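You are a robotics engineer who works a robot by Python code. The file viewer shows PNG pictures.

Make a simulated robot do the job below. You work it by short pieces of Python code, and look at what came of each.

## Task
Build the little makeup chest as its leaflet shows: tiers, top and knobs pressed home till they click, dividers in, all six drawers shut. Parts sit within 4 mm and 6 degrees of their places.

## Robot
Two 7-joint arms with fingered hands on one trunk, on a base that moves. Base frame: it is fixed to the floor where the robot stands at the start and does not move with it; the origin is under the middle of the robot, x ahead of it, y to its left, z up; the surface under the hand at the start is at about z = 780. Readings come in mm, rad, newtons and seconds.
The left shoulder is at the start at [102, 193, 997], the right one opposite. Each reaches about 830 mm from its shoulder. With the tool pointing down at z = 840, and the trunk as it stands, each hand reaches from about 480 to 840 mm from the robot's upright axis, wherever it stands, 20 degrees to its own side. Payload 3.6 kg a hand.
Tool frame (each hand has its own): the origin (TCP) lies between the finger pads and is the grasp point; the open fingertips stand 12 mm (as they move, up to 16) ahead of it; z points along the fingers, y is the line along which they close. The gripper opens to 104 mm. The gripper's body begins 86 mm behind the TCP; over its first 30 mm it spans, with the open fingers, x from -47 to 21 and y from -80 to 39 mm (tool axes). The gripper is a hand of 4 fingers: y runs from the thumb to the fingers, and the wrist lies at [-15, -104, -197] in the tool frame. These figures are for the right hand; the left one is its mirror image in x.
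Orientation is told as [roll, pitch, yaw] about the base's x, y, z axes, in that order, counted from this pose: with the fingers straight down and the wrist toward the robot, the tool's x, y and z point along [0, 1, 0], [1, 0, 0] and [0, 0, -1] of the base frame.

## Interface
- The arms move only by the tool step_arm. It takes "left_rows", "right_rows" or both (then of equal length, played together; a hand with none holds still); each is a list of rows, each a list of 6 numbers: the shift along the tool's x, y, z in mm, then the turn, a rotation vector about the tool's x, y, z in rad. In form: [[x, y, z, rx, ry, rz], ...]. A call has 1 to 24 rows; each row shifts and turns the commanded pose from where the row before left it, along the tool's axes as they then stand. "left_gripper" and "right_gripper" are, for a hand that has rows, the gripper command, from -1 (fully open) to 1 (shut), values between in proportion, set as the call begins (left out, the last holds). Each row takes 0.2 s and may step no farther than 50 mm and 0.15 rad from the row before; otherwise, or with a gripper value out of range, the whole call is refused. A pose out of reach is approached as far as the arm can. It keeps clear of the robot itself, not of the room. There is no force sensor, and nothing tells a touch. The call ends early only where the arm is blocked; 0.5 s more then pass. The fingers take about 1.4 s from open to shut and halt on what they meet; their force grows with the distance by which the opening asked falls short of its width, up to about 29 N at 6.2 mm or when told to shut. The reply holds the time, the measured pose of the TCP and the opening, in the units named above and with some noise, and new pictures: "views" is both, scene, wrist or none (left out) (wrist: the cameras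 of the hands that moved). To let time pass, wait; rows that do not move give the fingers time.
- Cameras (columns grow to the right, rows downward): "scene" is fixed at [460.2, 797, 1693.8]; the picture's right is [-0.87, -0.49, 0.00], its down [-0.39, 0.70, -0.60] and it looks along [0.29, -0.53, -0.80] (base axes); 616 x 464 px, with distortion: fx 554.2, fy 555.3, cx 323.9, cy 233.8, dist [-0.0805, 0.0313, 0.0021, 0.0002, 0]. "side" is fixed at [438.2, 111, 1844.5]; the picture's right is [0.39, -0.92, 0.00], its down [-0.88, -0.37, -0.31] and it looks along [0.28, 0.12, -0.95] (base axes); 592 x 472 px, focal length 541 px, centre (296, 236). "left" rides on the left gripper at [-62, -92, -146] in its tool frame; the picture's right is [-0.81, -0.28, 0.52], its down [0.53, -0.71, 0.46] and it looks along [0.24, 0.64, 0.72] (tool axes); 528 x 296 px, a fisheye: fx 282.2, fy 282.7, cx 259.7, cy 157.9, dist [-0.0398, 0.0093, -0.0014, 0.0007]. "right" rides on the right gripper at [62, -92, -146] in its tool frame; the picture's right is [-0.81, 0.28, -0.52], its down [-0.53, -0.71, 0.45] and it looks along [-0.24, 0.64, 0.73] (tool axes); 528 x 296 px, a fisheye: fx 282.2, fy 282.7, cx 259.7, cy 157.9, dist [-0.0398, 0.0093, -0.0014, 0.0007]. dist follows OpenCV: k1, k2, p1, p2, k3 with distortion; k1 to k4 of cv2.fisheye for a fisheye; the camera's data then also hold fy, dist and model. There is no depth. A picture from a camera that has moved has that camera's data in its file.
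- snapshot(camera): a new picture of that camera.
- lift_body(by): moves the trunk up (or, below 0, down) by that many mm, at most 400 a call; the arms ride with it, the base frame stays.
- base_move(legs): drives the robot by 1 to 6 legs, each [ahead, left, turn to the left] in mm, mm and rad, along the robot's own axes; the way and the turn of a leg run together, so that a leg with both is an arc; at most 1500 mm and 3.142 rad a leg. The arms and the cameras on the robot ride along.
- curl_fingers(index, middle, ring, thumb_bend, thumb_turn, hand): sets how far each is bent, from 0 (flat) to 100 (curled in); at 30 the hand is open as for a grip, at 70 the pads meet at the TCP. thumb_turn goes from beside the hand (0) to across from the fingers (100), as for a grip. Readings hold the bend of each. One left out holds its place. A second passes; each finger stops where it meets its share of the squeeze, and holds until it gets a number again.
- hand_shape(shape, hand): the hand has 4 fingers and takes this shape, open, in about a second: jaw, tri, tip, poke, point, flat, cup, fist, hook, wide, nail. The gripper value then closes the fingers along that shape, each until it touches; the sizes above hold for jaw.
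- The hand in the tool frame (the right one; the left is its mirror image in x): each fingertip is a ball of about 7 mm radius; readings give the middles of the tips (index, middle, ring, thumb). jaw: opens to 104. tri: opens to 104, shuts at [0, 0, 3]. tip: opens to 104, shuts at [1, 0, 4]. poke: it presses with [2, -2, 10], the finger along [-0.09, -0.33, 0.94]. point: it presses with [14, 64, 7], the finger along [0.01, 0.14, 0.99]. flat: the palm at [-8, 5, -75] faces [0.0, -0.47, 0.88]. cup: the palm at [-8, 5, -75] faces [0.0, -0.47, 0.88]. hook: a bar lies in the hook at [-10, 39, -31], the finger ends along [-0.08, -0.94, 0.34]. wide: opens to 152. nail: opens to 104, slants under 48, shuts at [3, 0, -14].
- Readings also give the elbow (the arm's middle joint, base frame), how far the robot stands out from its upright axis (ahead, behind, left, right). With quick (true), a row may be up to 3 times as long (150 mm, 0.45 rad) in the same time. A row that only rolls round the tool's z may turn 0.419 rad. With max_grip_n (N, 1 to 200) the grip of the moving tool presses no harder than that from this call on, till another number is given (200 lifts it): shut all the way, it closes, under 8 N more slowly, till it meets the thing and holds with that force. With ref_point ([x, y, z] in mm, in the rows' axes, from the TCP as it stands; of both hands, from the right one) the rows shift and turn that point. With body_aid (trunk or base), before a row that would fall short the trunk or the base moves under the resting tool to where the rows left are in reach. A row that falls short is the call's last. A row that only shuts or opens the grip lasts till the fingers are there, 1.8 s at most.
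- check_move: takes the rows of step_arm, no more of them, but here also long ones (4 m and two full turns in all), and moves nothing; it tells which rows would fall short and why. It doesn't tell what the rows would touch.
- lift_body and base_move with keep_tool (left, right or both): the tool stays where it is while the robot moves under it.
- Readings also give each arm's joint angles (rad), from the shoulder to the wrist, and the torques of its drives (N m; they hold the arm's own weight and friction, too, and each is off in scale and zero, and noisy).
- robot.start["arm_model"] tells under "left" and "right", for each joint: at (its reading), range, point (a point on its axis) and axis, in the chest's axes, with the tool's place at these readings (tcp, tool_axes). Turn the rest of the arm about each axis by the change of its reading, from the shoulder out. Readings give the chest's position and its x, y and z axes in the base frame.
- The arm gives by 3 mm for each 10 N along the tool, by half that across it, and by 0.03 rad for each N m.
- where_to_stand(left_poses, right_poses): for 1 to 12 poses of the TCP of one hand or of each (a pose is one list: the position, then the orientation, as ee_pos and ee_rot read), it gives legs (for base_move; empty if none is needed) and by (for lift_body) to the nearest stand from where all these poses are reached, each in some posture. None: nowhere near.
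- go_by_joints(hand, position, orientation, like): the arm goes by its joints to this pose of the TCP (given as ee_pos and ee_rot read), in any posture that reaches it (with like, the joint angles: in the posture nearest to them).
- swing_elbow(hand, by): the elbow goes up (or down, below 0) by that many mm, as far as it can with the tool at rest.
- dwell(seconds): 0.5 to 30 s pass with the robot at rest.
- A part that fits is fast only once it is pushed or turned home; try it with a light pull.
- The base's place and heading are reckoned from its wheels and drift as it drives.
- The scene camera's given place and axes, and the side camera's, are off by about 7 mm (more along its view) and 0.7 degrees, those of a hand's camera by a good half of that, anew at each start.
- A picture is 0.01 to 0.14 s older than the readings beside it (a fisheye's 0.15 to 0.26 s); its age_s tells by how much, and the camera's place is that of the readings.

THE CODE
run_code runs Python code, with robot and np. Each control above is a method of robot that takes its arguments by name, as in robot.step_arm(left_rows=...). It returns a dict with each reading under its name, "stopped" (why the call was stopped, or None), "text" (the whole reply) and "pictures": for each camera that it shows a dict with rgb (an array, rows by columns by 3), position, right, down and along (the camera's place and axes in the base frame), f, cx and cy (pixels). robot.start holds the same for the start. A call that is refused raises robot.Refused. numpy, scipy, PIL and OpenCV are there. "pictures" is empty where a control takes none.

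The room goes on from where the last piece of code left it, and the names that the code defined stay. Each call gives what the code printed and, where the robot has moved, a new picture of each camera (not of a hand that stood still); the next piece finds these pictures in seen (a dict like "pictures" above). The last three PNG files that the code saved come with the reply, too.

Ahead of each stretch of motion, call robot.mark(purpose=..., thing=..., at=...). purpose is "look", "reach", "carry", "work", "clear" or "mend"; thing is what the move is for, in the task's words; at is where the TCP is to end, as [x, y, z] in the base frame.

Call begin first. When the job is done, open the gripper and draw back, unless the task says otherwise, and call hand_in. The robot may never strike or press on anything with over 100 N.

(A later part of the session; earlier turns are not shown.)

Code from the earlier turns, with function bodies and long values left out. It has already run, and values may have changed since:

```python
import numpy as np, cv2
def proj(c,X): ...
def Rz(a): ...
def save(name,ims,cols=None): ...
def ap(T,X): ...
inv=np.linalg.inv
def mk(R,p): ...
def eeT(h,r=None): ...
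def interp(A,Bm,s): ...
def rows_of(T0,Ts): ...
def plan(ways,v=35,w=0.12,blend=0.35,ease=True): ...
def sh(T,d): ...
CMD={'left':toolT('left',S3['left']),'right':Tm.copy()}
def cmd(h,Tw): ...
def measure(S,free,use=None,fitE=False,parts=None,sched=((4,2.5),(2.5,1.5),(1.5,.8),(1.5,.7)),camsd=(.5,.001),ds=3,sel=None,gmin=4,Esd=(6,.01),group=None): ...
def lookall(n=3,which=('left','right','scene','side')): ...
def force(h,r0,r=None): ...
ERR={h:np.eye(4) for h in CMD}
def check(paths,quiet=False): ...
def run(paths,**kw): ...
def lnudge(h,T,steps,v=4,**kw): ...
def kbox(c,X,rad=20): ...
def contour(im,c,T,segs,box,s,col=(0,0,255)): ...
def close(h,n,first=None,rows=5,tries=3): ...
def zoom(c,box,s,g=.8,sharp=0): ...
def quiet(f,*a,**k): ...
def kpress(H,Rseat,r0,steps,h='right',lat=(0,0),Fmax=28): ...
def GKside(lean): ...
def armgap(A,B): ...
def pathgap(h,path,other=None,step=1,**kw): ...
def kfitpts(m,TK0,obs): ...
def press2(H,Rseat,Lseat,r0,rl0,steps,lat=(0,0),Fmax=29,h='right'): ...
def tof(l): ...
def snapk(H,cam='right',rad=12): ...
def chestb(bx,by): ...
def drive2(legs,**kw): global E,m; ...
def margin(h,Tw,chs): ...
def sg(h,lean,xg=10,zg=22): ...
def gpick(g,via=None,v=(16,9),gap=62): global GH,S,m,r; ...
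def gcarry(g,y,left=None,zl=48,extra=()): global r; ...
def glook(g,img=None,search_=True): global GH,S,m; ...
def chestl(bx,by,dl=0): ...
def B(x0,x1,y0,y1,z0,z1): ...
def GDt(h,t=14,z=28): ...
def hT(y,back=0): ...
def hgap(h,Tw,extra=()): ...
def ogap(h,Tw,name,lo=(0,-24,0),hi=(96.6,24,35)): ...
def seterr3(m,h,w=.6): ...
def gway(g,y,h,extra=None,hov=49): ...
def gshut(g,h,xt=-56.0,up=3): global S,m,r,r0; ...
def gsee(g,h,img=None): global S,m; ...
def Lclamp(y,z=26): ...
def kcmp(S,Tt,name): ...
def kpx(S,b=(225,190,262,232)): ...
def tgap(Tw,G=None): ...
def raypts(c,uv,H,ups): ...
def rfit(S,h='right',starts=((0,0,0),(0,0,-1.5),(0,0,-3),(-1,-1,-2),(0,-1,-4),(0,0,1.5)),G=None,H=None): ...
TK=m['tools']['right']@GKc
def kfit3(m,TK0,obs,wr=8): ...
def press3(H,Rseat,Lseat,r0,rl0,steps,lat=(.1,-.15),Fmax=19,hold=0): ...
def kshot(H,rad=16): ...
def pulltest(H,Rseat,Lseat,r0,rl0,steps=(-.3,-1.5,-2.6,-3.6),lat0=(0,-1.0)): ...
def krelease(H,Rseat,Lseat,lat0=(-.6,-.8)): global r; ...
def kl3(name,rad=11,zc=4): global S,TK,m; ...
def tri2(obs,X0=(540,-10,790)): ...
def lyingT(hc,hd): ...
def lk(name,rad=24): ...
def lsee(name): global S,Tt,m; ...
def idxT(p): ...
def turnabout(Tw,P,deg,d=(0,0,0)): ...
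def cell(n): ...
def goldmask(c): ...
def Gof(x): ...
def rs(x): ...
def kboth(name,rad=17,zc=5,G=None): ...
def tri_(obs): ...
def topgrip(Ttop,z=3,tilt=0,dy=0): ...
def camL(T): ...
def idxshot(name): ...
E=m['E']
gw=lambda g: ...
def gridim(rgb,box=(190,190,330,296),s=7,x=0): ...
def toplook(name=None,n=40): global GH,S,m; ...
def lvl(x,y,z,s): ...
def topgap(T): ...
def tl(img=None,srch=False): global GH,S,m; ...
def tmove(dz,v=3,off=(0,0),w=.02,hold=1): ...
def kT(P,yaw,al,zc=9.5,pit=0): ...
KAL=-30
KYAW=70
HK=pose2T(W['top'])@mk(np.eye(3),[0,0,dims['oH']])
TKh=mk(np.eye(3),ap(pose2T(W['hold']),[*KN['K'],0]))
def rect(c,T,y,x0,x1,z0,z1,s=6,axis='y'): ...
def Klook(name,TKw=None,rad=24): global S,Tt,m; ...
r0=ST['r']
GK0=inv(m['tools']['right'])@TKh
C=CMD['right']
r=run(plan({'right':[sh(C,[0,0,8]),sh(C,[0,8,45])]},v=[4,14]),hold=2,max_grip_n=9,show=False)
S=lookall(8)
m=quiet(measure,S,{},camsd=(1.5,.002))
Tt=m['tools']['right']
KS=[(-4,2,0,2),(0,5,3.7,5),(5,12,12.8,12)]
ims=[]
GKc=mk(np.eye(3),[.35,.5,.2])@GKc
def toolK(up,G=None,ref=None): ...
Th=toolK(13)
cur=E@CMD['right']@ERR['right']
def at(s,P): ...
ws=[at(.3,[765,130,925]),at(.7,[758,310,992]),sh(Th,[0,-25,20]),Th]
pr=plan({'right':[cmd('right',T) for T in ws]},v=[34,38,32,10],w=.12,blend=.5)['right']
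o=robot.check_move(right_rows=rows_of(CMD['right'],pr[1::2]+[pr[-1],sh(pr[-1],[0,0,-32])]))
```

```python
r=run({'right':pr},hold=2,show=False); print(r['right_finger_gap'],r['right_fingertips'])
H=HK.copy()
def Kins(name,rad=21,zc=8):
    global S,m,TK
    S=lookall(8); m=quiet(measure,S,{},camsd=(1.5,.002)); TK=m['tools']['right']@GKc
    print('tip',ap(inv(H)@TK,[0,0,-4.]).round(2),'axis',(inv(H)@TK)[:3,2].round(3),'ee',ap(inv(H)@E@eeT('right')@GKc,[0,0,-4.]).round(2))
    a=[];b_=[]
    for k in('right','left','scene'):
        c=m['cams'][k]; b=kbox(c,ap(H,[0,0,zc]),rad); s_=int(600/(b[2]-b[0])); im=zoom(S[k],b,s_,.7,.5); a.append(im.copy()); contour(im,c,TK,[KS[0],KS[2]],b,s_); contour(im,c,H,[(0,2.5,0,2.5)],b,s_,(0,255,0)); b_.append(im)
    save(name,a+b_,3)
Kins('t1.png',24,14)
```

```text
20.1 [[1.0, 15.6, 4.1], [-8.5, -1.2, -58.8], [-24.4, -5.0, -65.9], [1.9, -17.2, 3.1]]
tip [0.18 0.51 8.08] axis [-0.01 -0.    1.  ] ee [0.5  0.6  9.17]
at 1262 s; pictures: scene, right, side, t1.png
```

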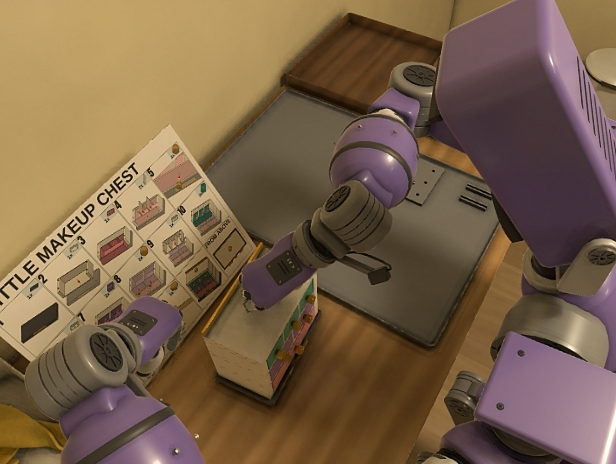

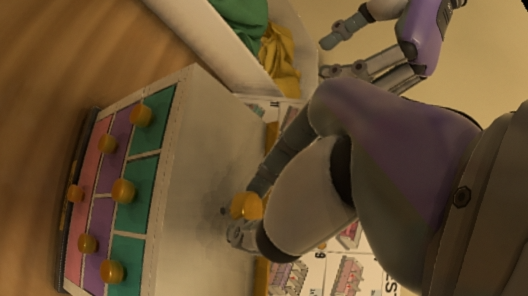

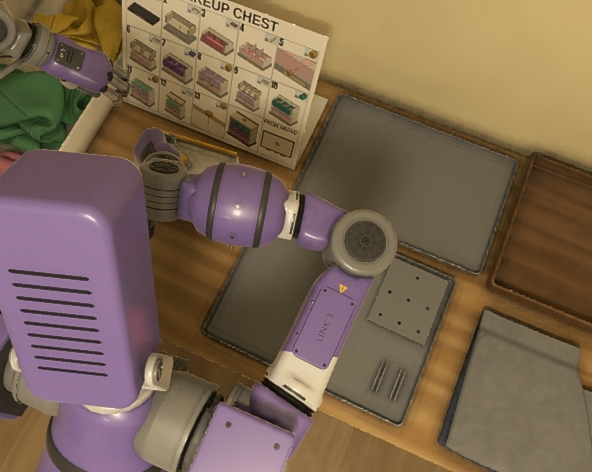

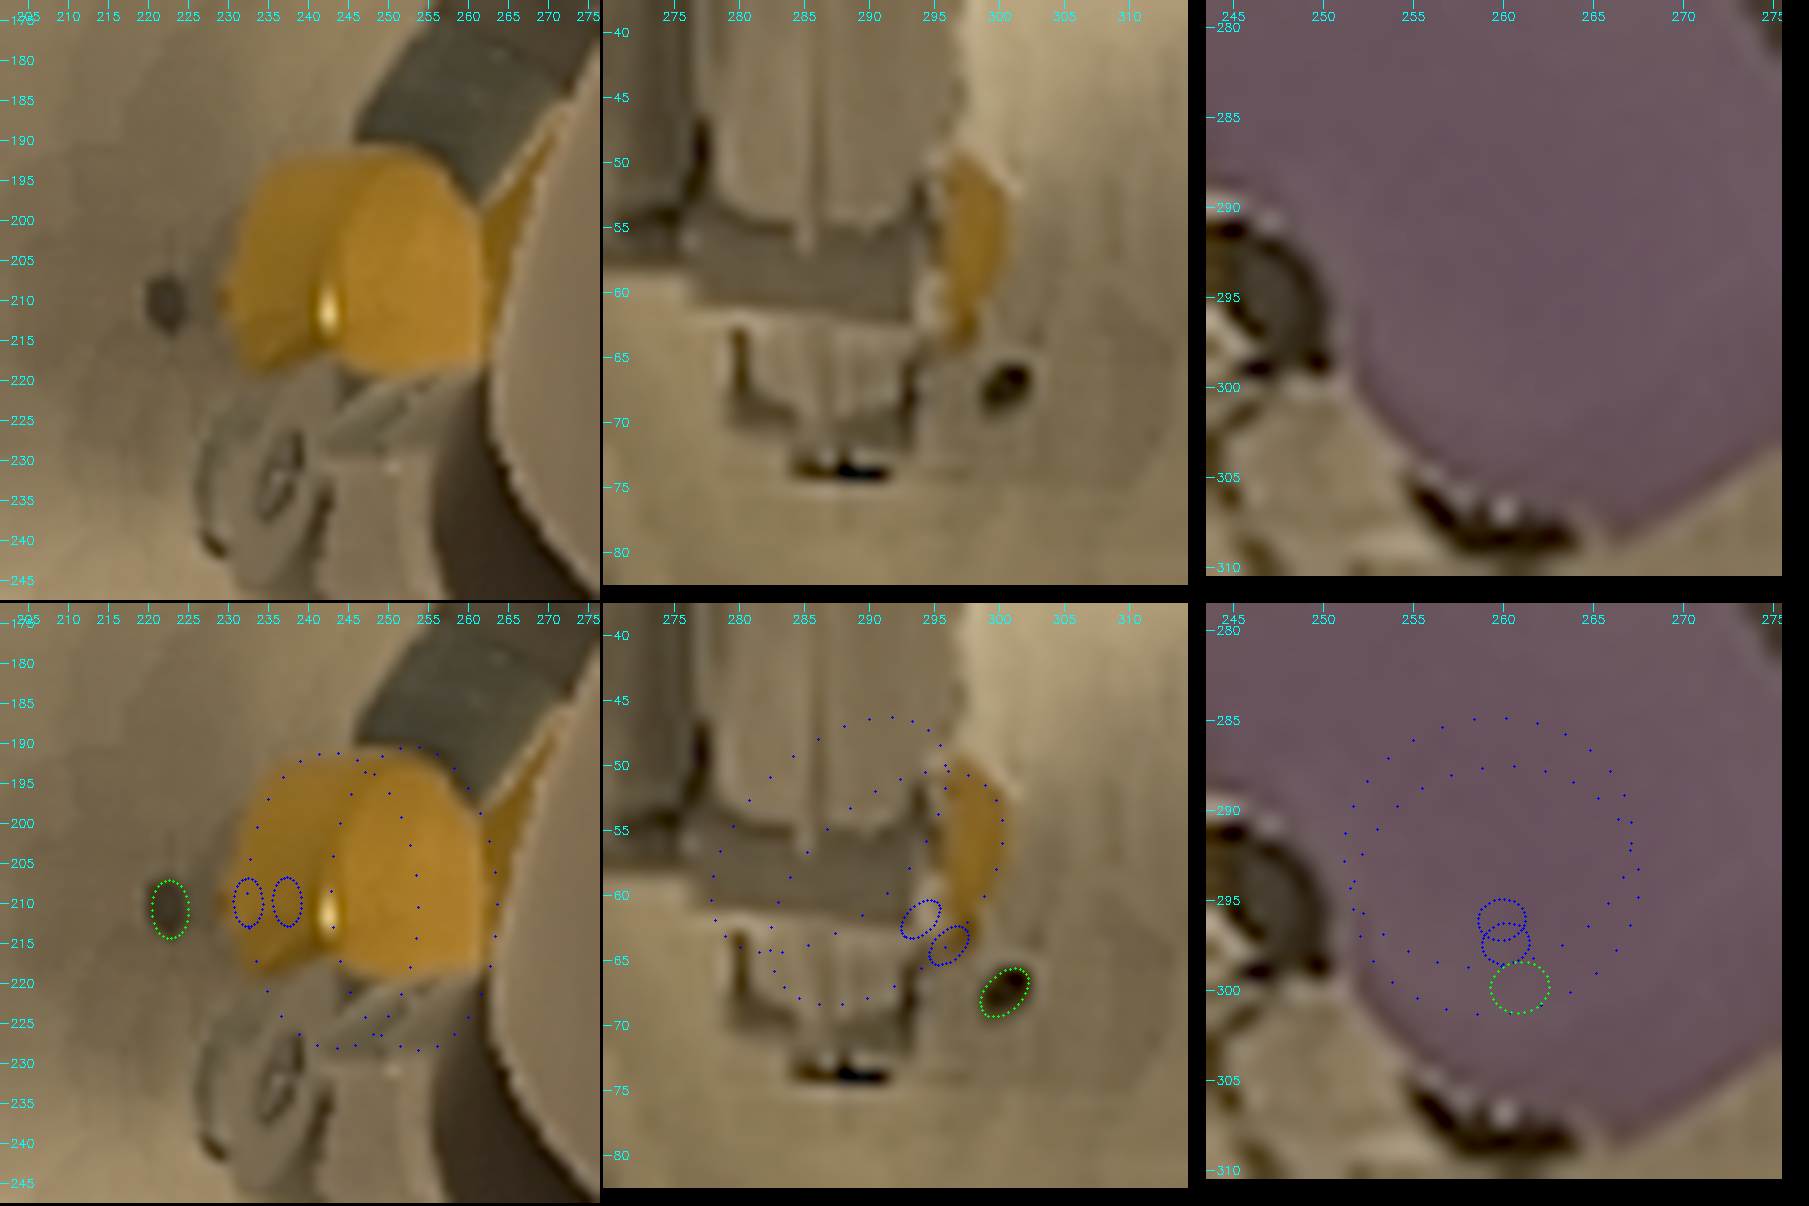

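```python
pj=lambda k,z:np.ravel(proj(m['cams'][k],ap(TK,[0,0,z])[None]))
obs=[('right',-4,pj('right',-4)+[-1.5,.3],1),('right',5,pj('right',5)+[-1.4,.3],1),('right',12.8,pj('right',12.8)+[-1.1,.4],1),('left',-4,pj('left',-4)+[.7,-.4],1),('left',5,pj('left',5)+[.45,-.2],.7)]
TKn=kfit3(m,TK,obs); print('tip',ap(inv(H)@TKn,[0,0,-4]).round(2),'axis',(inv(H)@TKn)[:3,2].round(3))
print('hole',tri_([('right',[222.3,210.5]),('left',[300.6,67.4])]))
for k in('right','left'): 
    d=inv(H)[:3,:3]@(H[:3,3]-np.array(m['cams'][k]['position'],float)); print(k,(d/np.linalg.norm(d)).round(2))
```

```text
res [ 0.1  0.   0.1  0.  -0.1 -0.   0.   0.   0.1 -0.  -0.   0.2 -0.1 -0.1 -0.1]
tip [-0.62  0.14  7.53] axis [ 0.01 -0.    1.  ]
hole (array([-0.35,  0.13, -0.14]), array([0.08, 0.05, 0.14, 0.02]))
right [ 0.76  0.16 -0.63]
left [ 0.14 -0.78 -0.61]
at 1262 s; pictures: none, as the robot has not moved
```

```python
GKc=inv(m['tools']['right'])@TKn; H=H@mk(np.eye(3),[-.25,.1,-.1])
robot.mark(purpose='work',thing='press the big knob into the top',at=sh(E@CMD['right'],[0,0,-11.6])[:3,3].round().tolist())
r=lnudge('right',H,[[.3,0,-5.7]],v=2.2,hold=2,show=False); r0=r
Kins('t2.png',18,8)
```

```text
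tip [-0.83 -1.35  2.07] axis [0.01 0.   1.  ] ee [-0.62 -0.72  3.02]
at 1264 s; pictures: scene, right, side, t2.png
```

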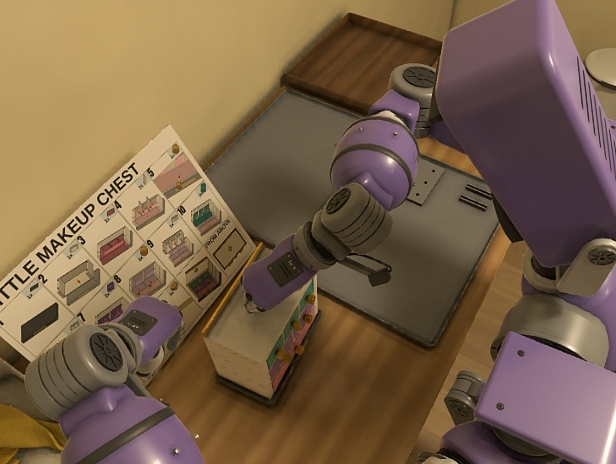

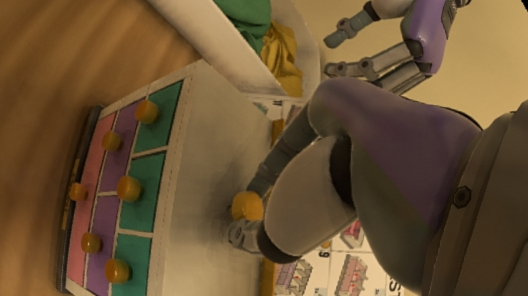

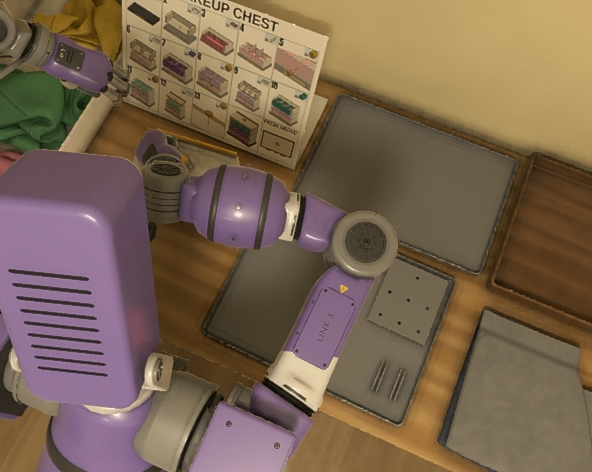

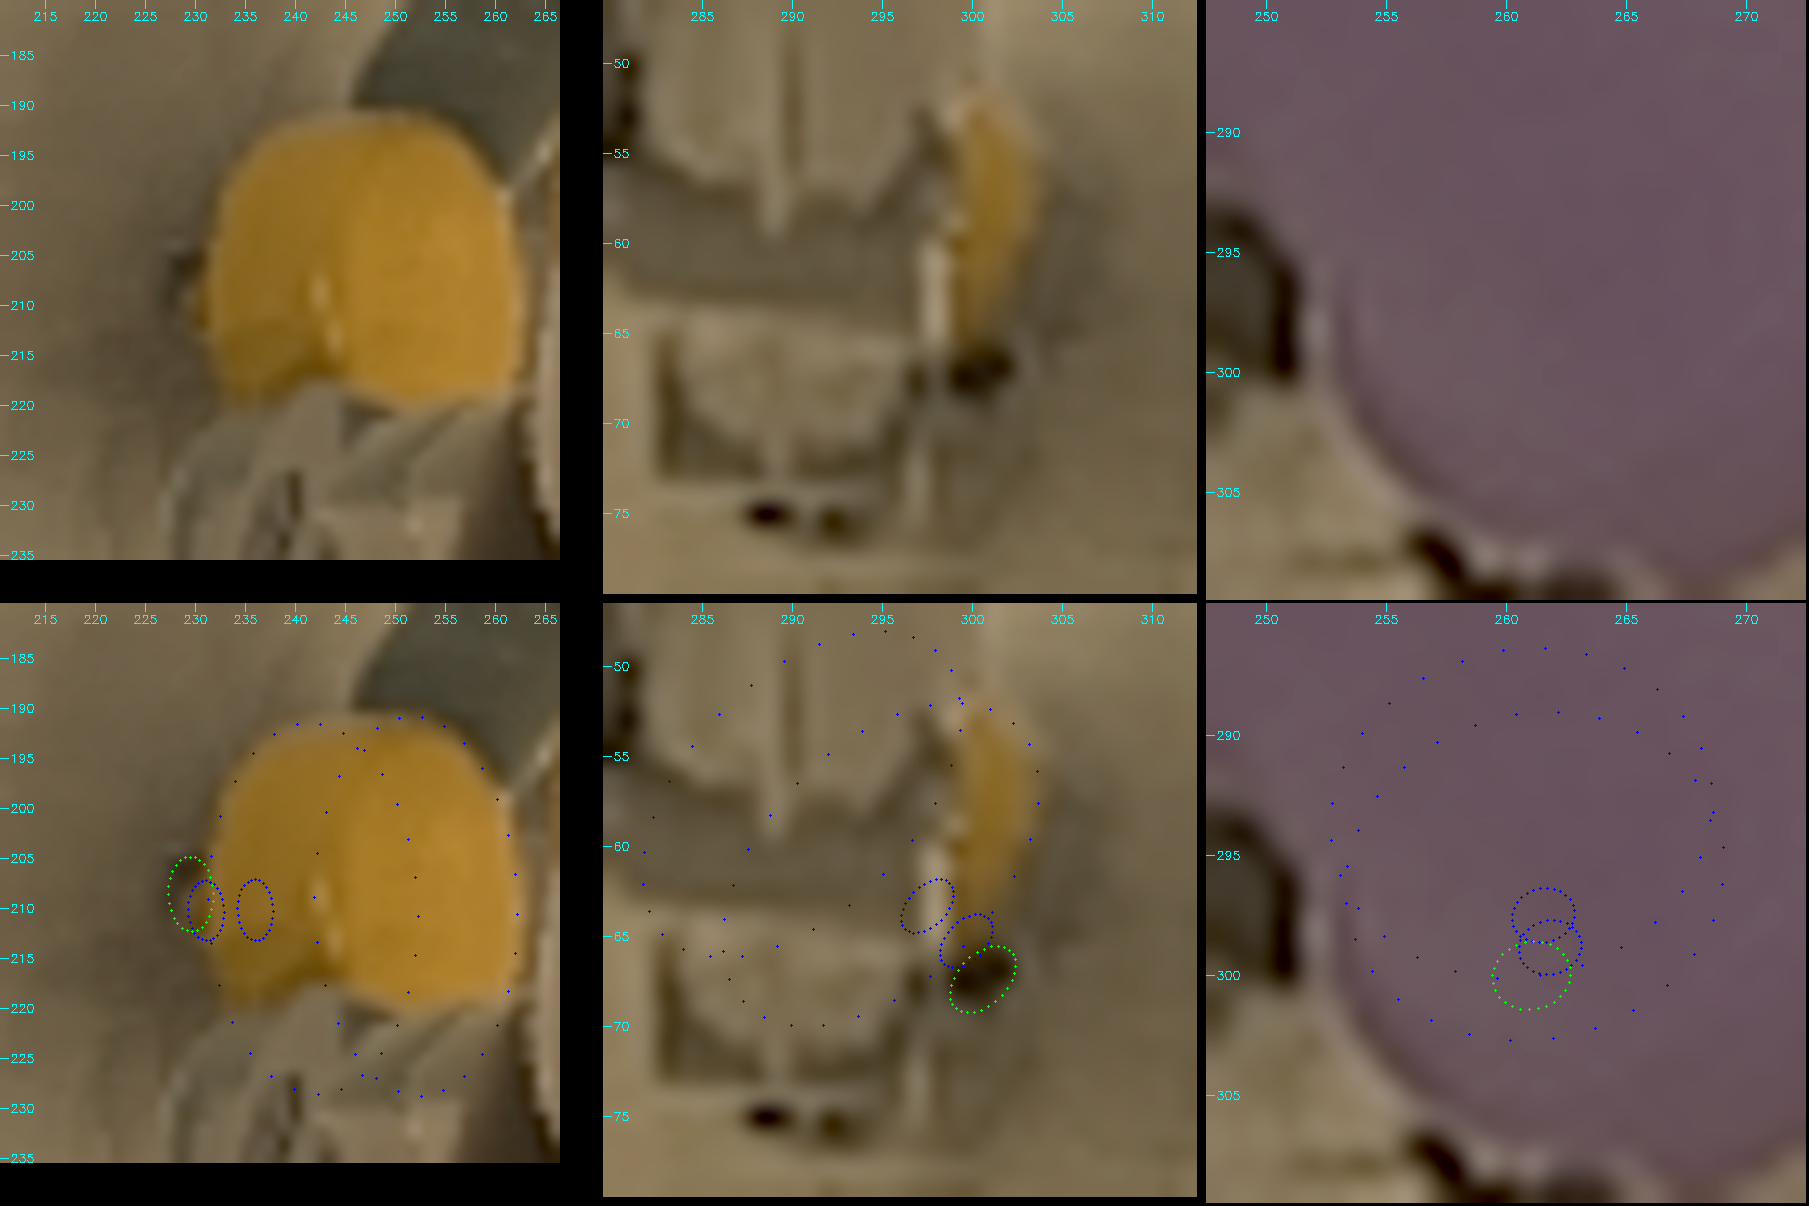

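```python
r=lnudge('right',H,[[.7,1.25,-.7],[.7,1.25,-4.6]],v=1.3,hold=2,show=False); print(force('right',r0).round(1),r['right_fingertips'])
Kins('t1.png',18,8)
```

```text
[ 0.5  0.8 -1.1] [[1.0, 15.6, 4.1], [-8.5, -1.2, -58.8], [-24.4, -5.0, -65.9], [0.3, -16.0, 2.3]]
tip [-0.45  0.47 -2.87] axis [ 0.01 -0.    1.  ] ee [-2.21  0.71 -1.99]
at 1265 s; pictures: scene, right, side, t1.png
```

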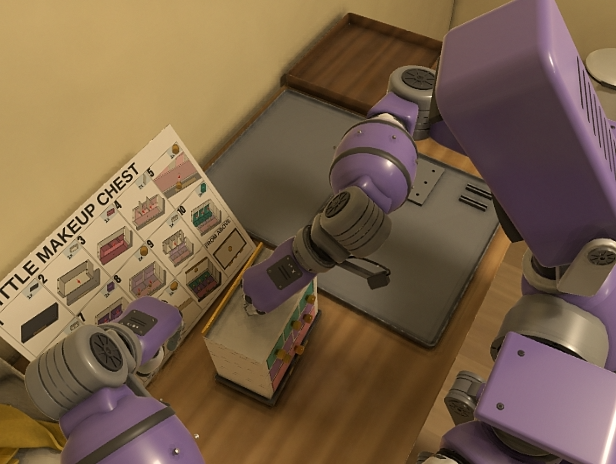

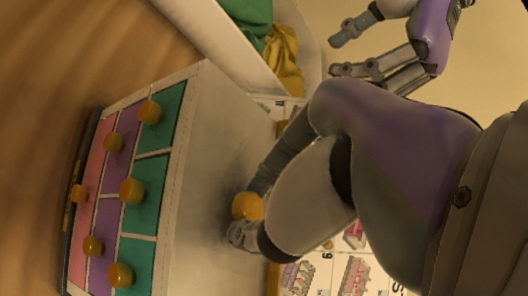

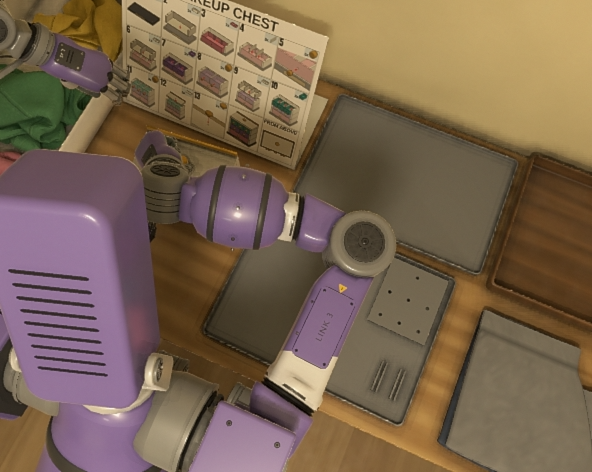

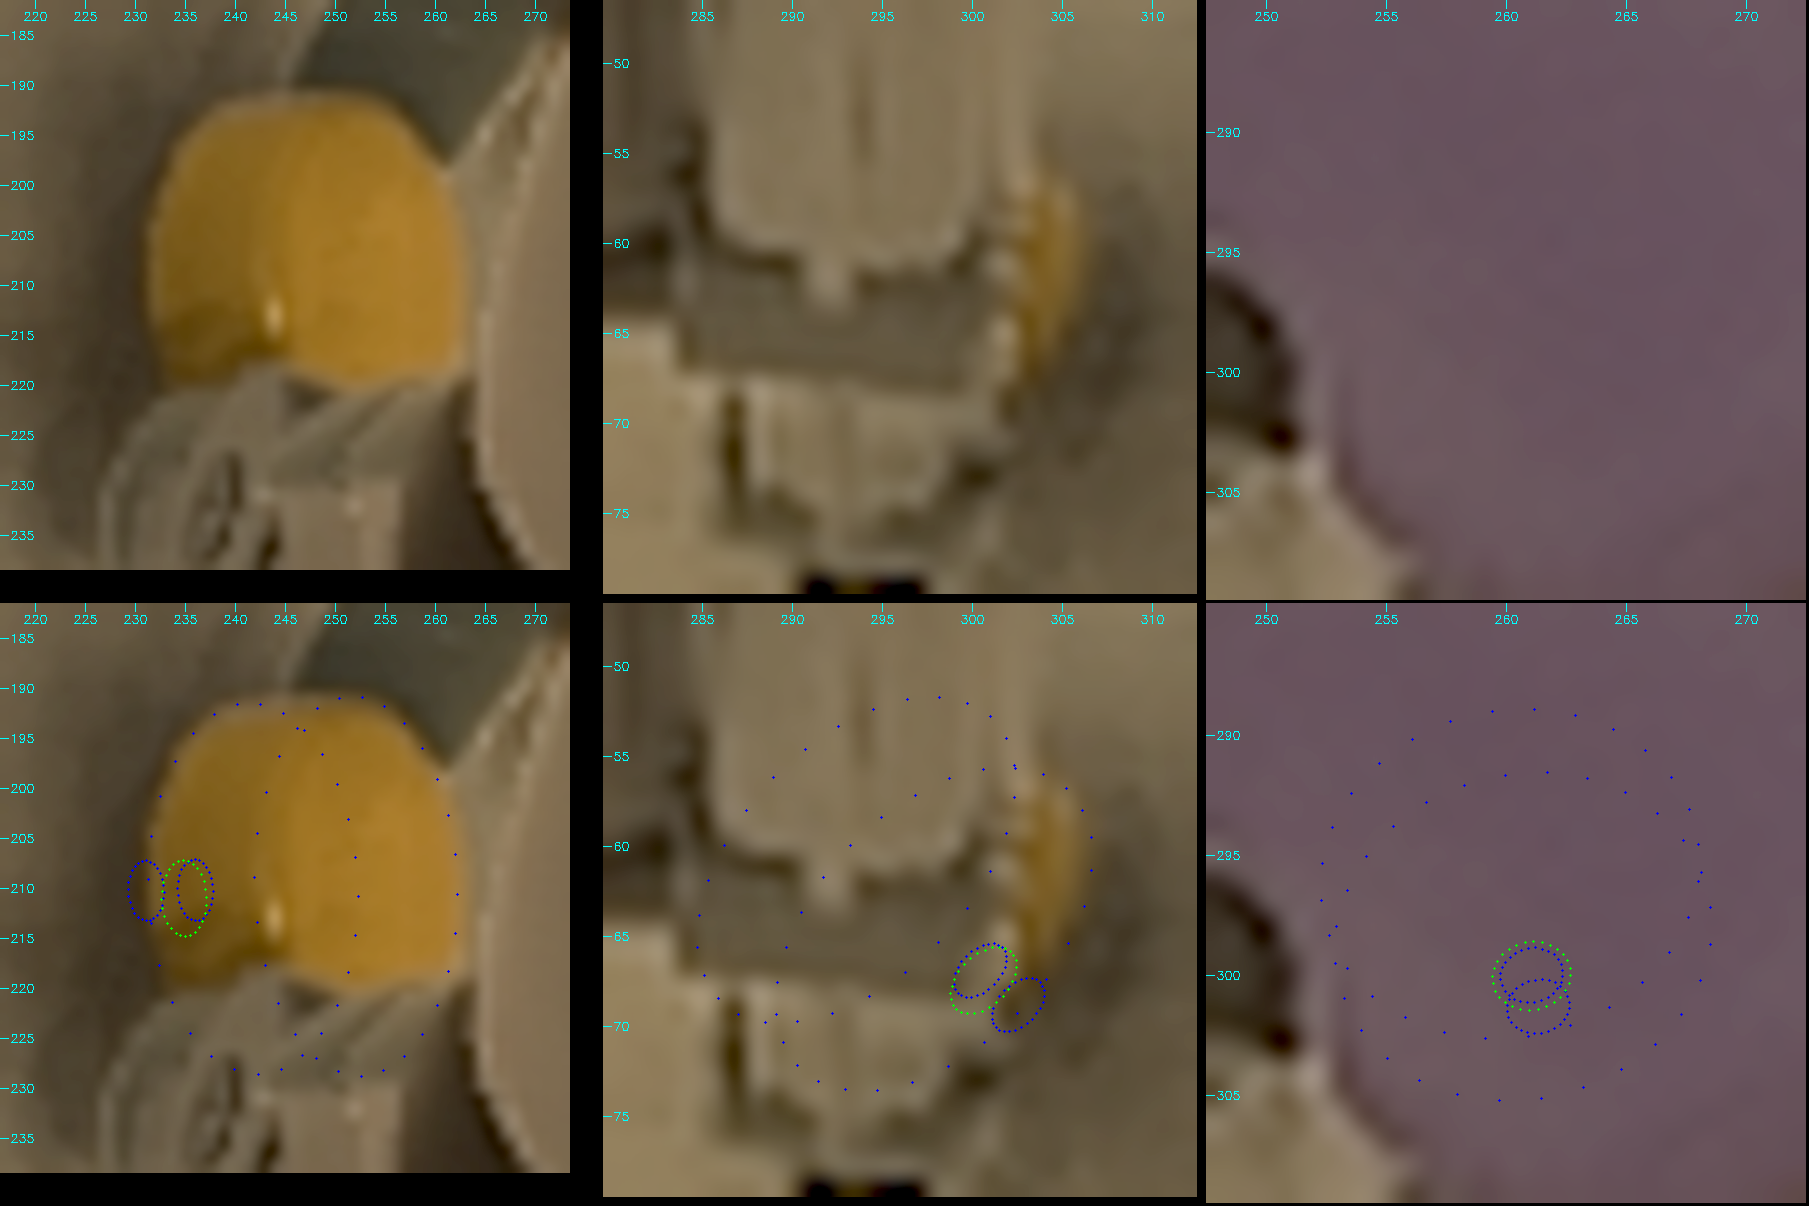

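```python
Rseat=sh(CMD['right'],[0,-.2,-1.0]); S_in=S
r=kpress(H,Rseat,r0,((3,11),(6,17)))
S=lookall(4)
def kv(S): return [zoom(S['right'],(215,175,280,245),9,.7,.5),zoom(S['left'],(280,47,315,85),16,.7,.5)]
save('t2.png',kv(S_in)+kv(S),2)
```

```text
a 3 F [-0.6  1.8 -4.6] tcp in hole frame [-1.7  1.1 12.3] gap 19.6 [1.0, 15.6, 4.1] [0.3, -16.0, 2.3]
a 6 F [ 0.3  1.3 -9.3] tcp in hole frame [-1.7  1.3 11.9] gap 19.5 [1.3, 16.4, 3.3] [0.3, -16.0, 2.3]
at 1267 s; pictures: scene, side, t2.png
```

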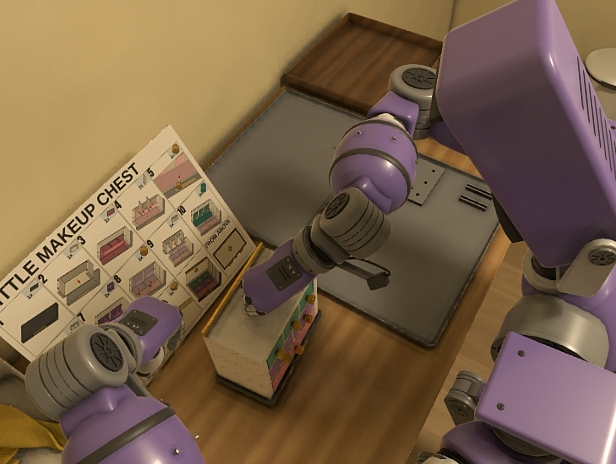

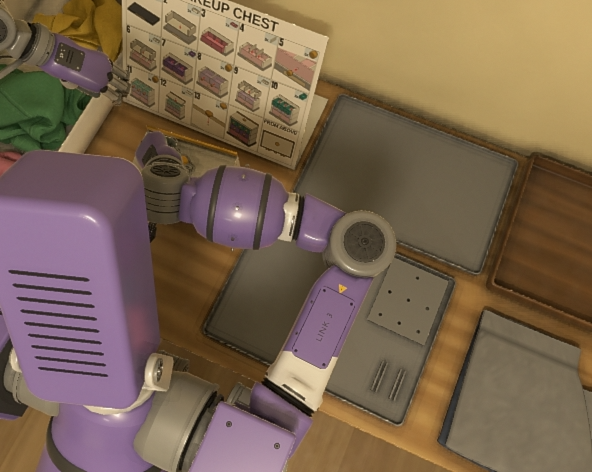

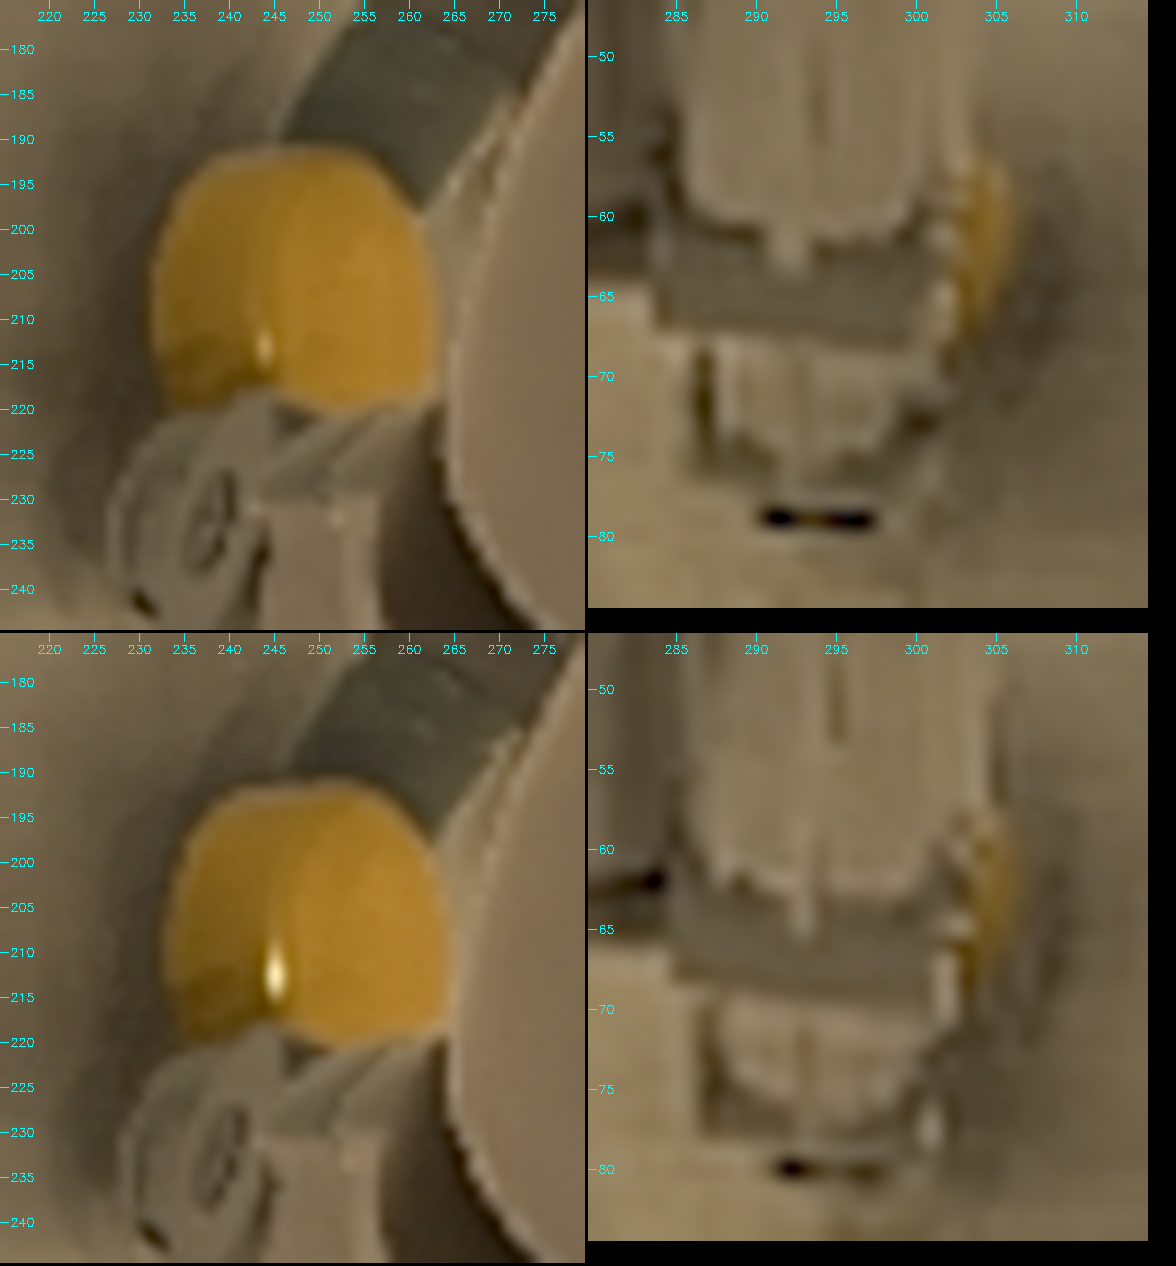

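```python
r=kpress(H,Rseat,r0,((10,None),(13,None),(15.3,None),(17.3,None)),Fmax=21.3,lat=(0,-.05))
S_hi=lookall(4)
r=kpress(H,Rseat,r0,((7,None),(3,11)),Fmax=40,lat=(0,-.05))
S_un=lookall(4)
save('t1.png',kv(S_hi)+kv(S_un),2)
```

```text
a 10 F [  1.4   3.  -18.4] tcp in hole frame [-2.1  1.2 11.5] gap 19.5 [-0.6, 15.7, 2.3] [-0.1, -17.0, 3.0]
a 13 F [  1.5   2.9 -25.3] tcp in hole frame [-2.3  1.1 11.3] gap 19.3 [-0.6, 15.7, 2.3] [-0.1, -17.0, 3.0]
a 7 F [ -0.6   0.1 -13.8] tcp in hole frame [-2.3  0.9 11.5] gap 19.2 [-0.6, 15.7, 2.3] [-0.1, -17.0, 3.0]
a 3 F [ 0.3  1.4 -4.9] tcp in hole frame [-2.  1. 12.] gap 19.7 [0.3, 16.3, 4.4] [0.0, -16.3, 2.6]
at 1269 s; pictures: scene, side, t1.png
```

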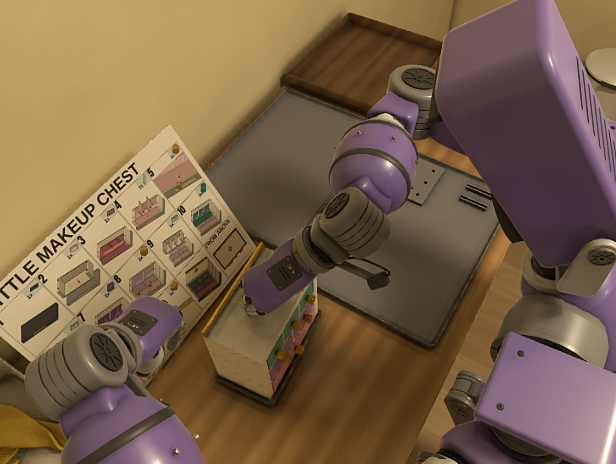

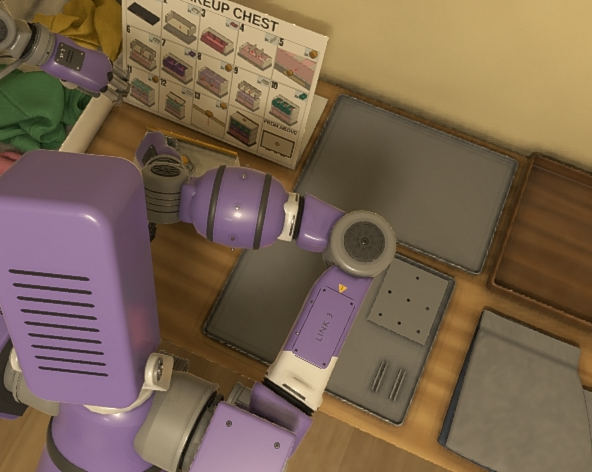

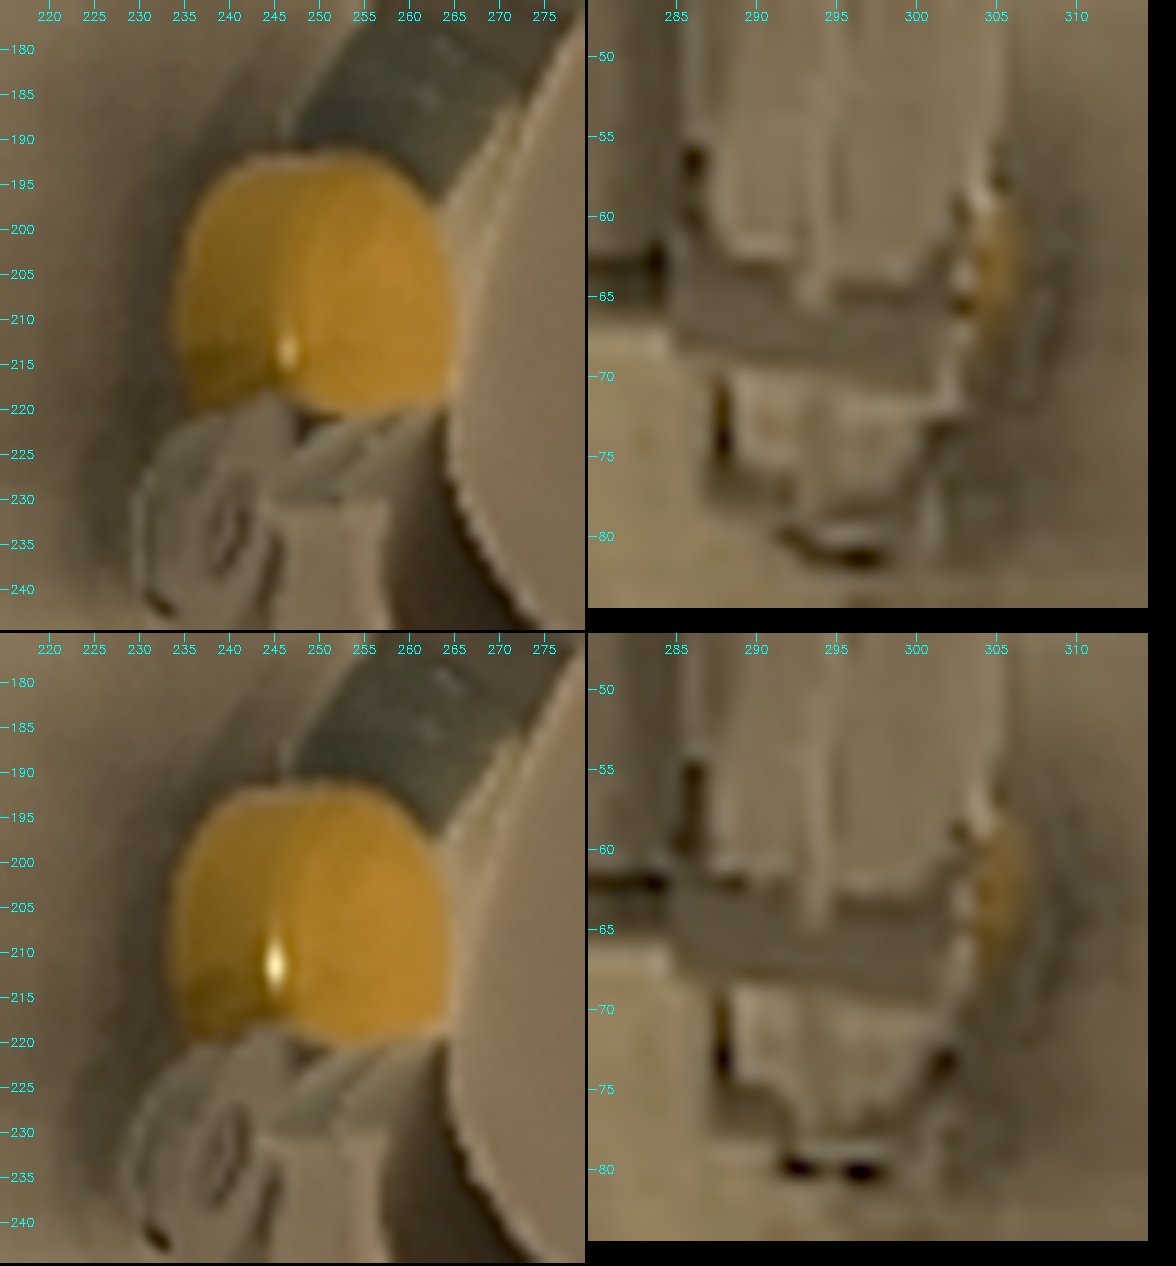

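```python
robot.mark(purpose='work',thing='try the big knob with a light pull',at=(E@CMD['right'])[:3,3].round().tolist())
Rs=sh(Rseat,[0,-.6,0])
for a in(.2,-.7,-1.5,-2.3):
    r=kpress(H,Rs,r0,((a,None),),Fmax=40)
    if force('right',r0)[2]>3.3: break
r=run({'right':[CMD['right']]},show=False); print(force('right',r0).round(1))
S=lookall(4); save('t2.png',kv(S_un)+kv(S),2)
```

```text
a 0.2 F [-1.1  0.   0.4] tcp in hole frame [-2.1  1.1 13.5] gap 20.1 [1.6, 15.8, 3.6] [0.0, -16.3, 2.6]
a -0.7 F [-1.1  0.1  1.9] tcp in hole frame [-1.9  1.1 13.6] gap 20.1 [1.6, 15.8, 3.6] [0.0, -16.3, 2.6]
a -1.5 F [-0.4 -0.4  4.3] tcp in hole frame [-1.3 -0.8 14.2] gap 20.2 [1.6, 15.8, 3.6] [1.7, -16.5, 2.6]
[1.1 0.6 3.8]
at 1271 s; pictures: scene, side, t2.png
```

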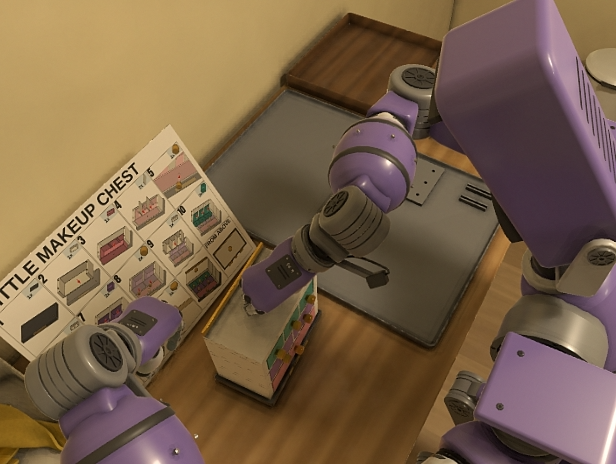

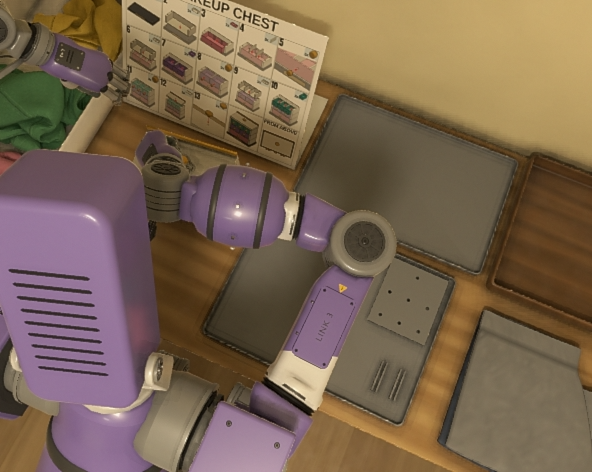

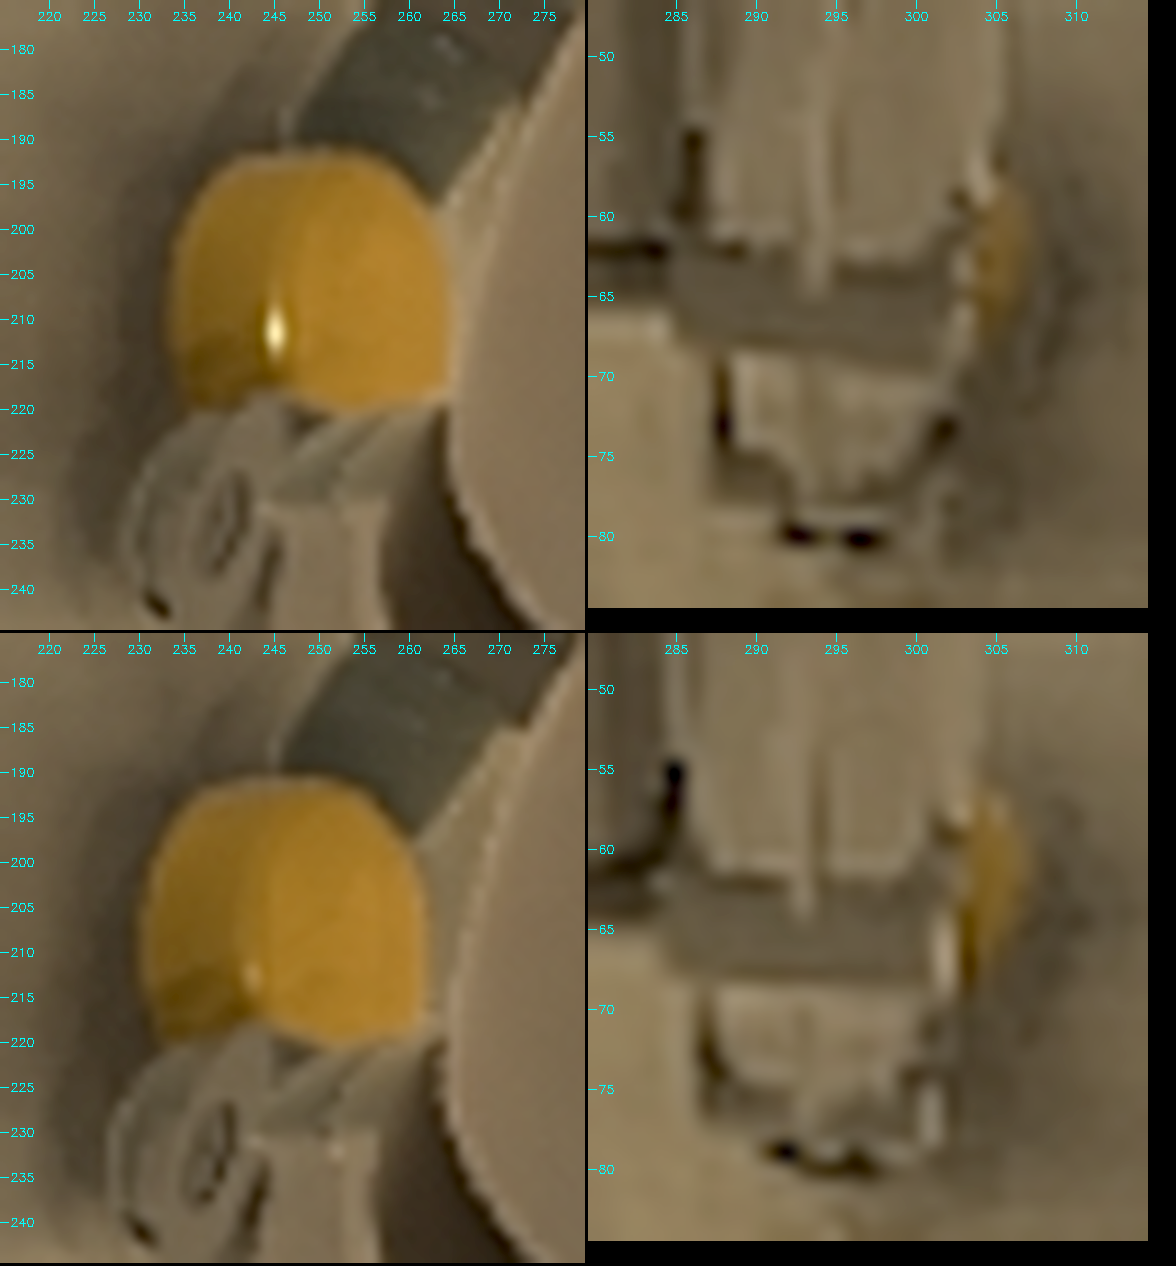

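```python
ims=[];ims2=[]
for nm,Sx_ in(('in',S_in),('hi',S_hi),('un',S_un),('pull',S)):
    mm=quiet(measure,Sx_,{},camsd=(2,.003),use=['left','right'])
    for k,L,rad in(('left',ims,17),('right',ims2,17)):
        c=mm['cams'][k]; b=kbox(c,ap(H,[0,0,8]),rad); s_=int(450/(b[2]-b[0])); im=zoom(Sx_[k],b,s_,.7,.5); contour(im,c,H,[KS[2]],b,s_); L.append(im)
    print(nm,'tcp',ap(inv(H),mm['tools']['right'][:3,3]).round(2),'hole px',proj(mm['cams']['left'],H[None,:3,3]).round(2),proj(mm['cams']['right'],H[None,:3,3]).round(2))
save('t1.png',ims+ims2,4)
```

```text
in tcp [-2.19  0.42 13.48] hole px [[300.65  67.48]] [[235.04 210.96]]
hi tcp [-2.54  0.47 10.73] hole px [[300.28  68.25]] [[238.69 211.09]]
un tcp [-2.45  0.31 11.29] hole px [[300.7   67.73]] [[238.05 210.82]]
pull tcp [-0.95  0.24 13.31] hole px [[300.71  67.28]] [[234.36 210.27]]
at 1271 s; pictures: t1.png
```

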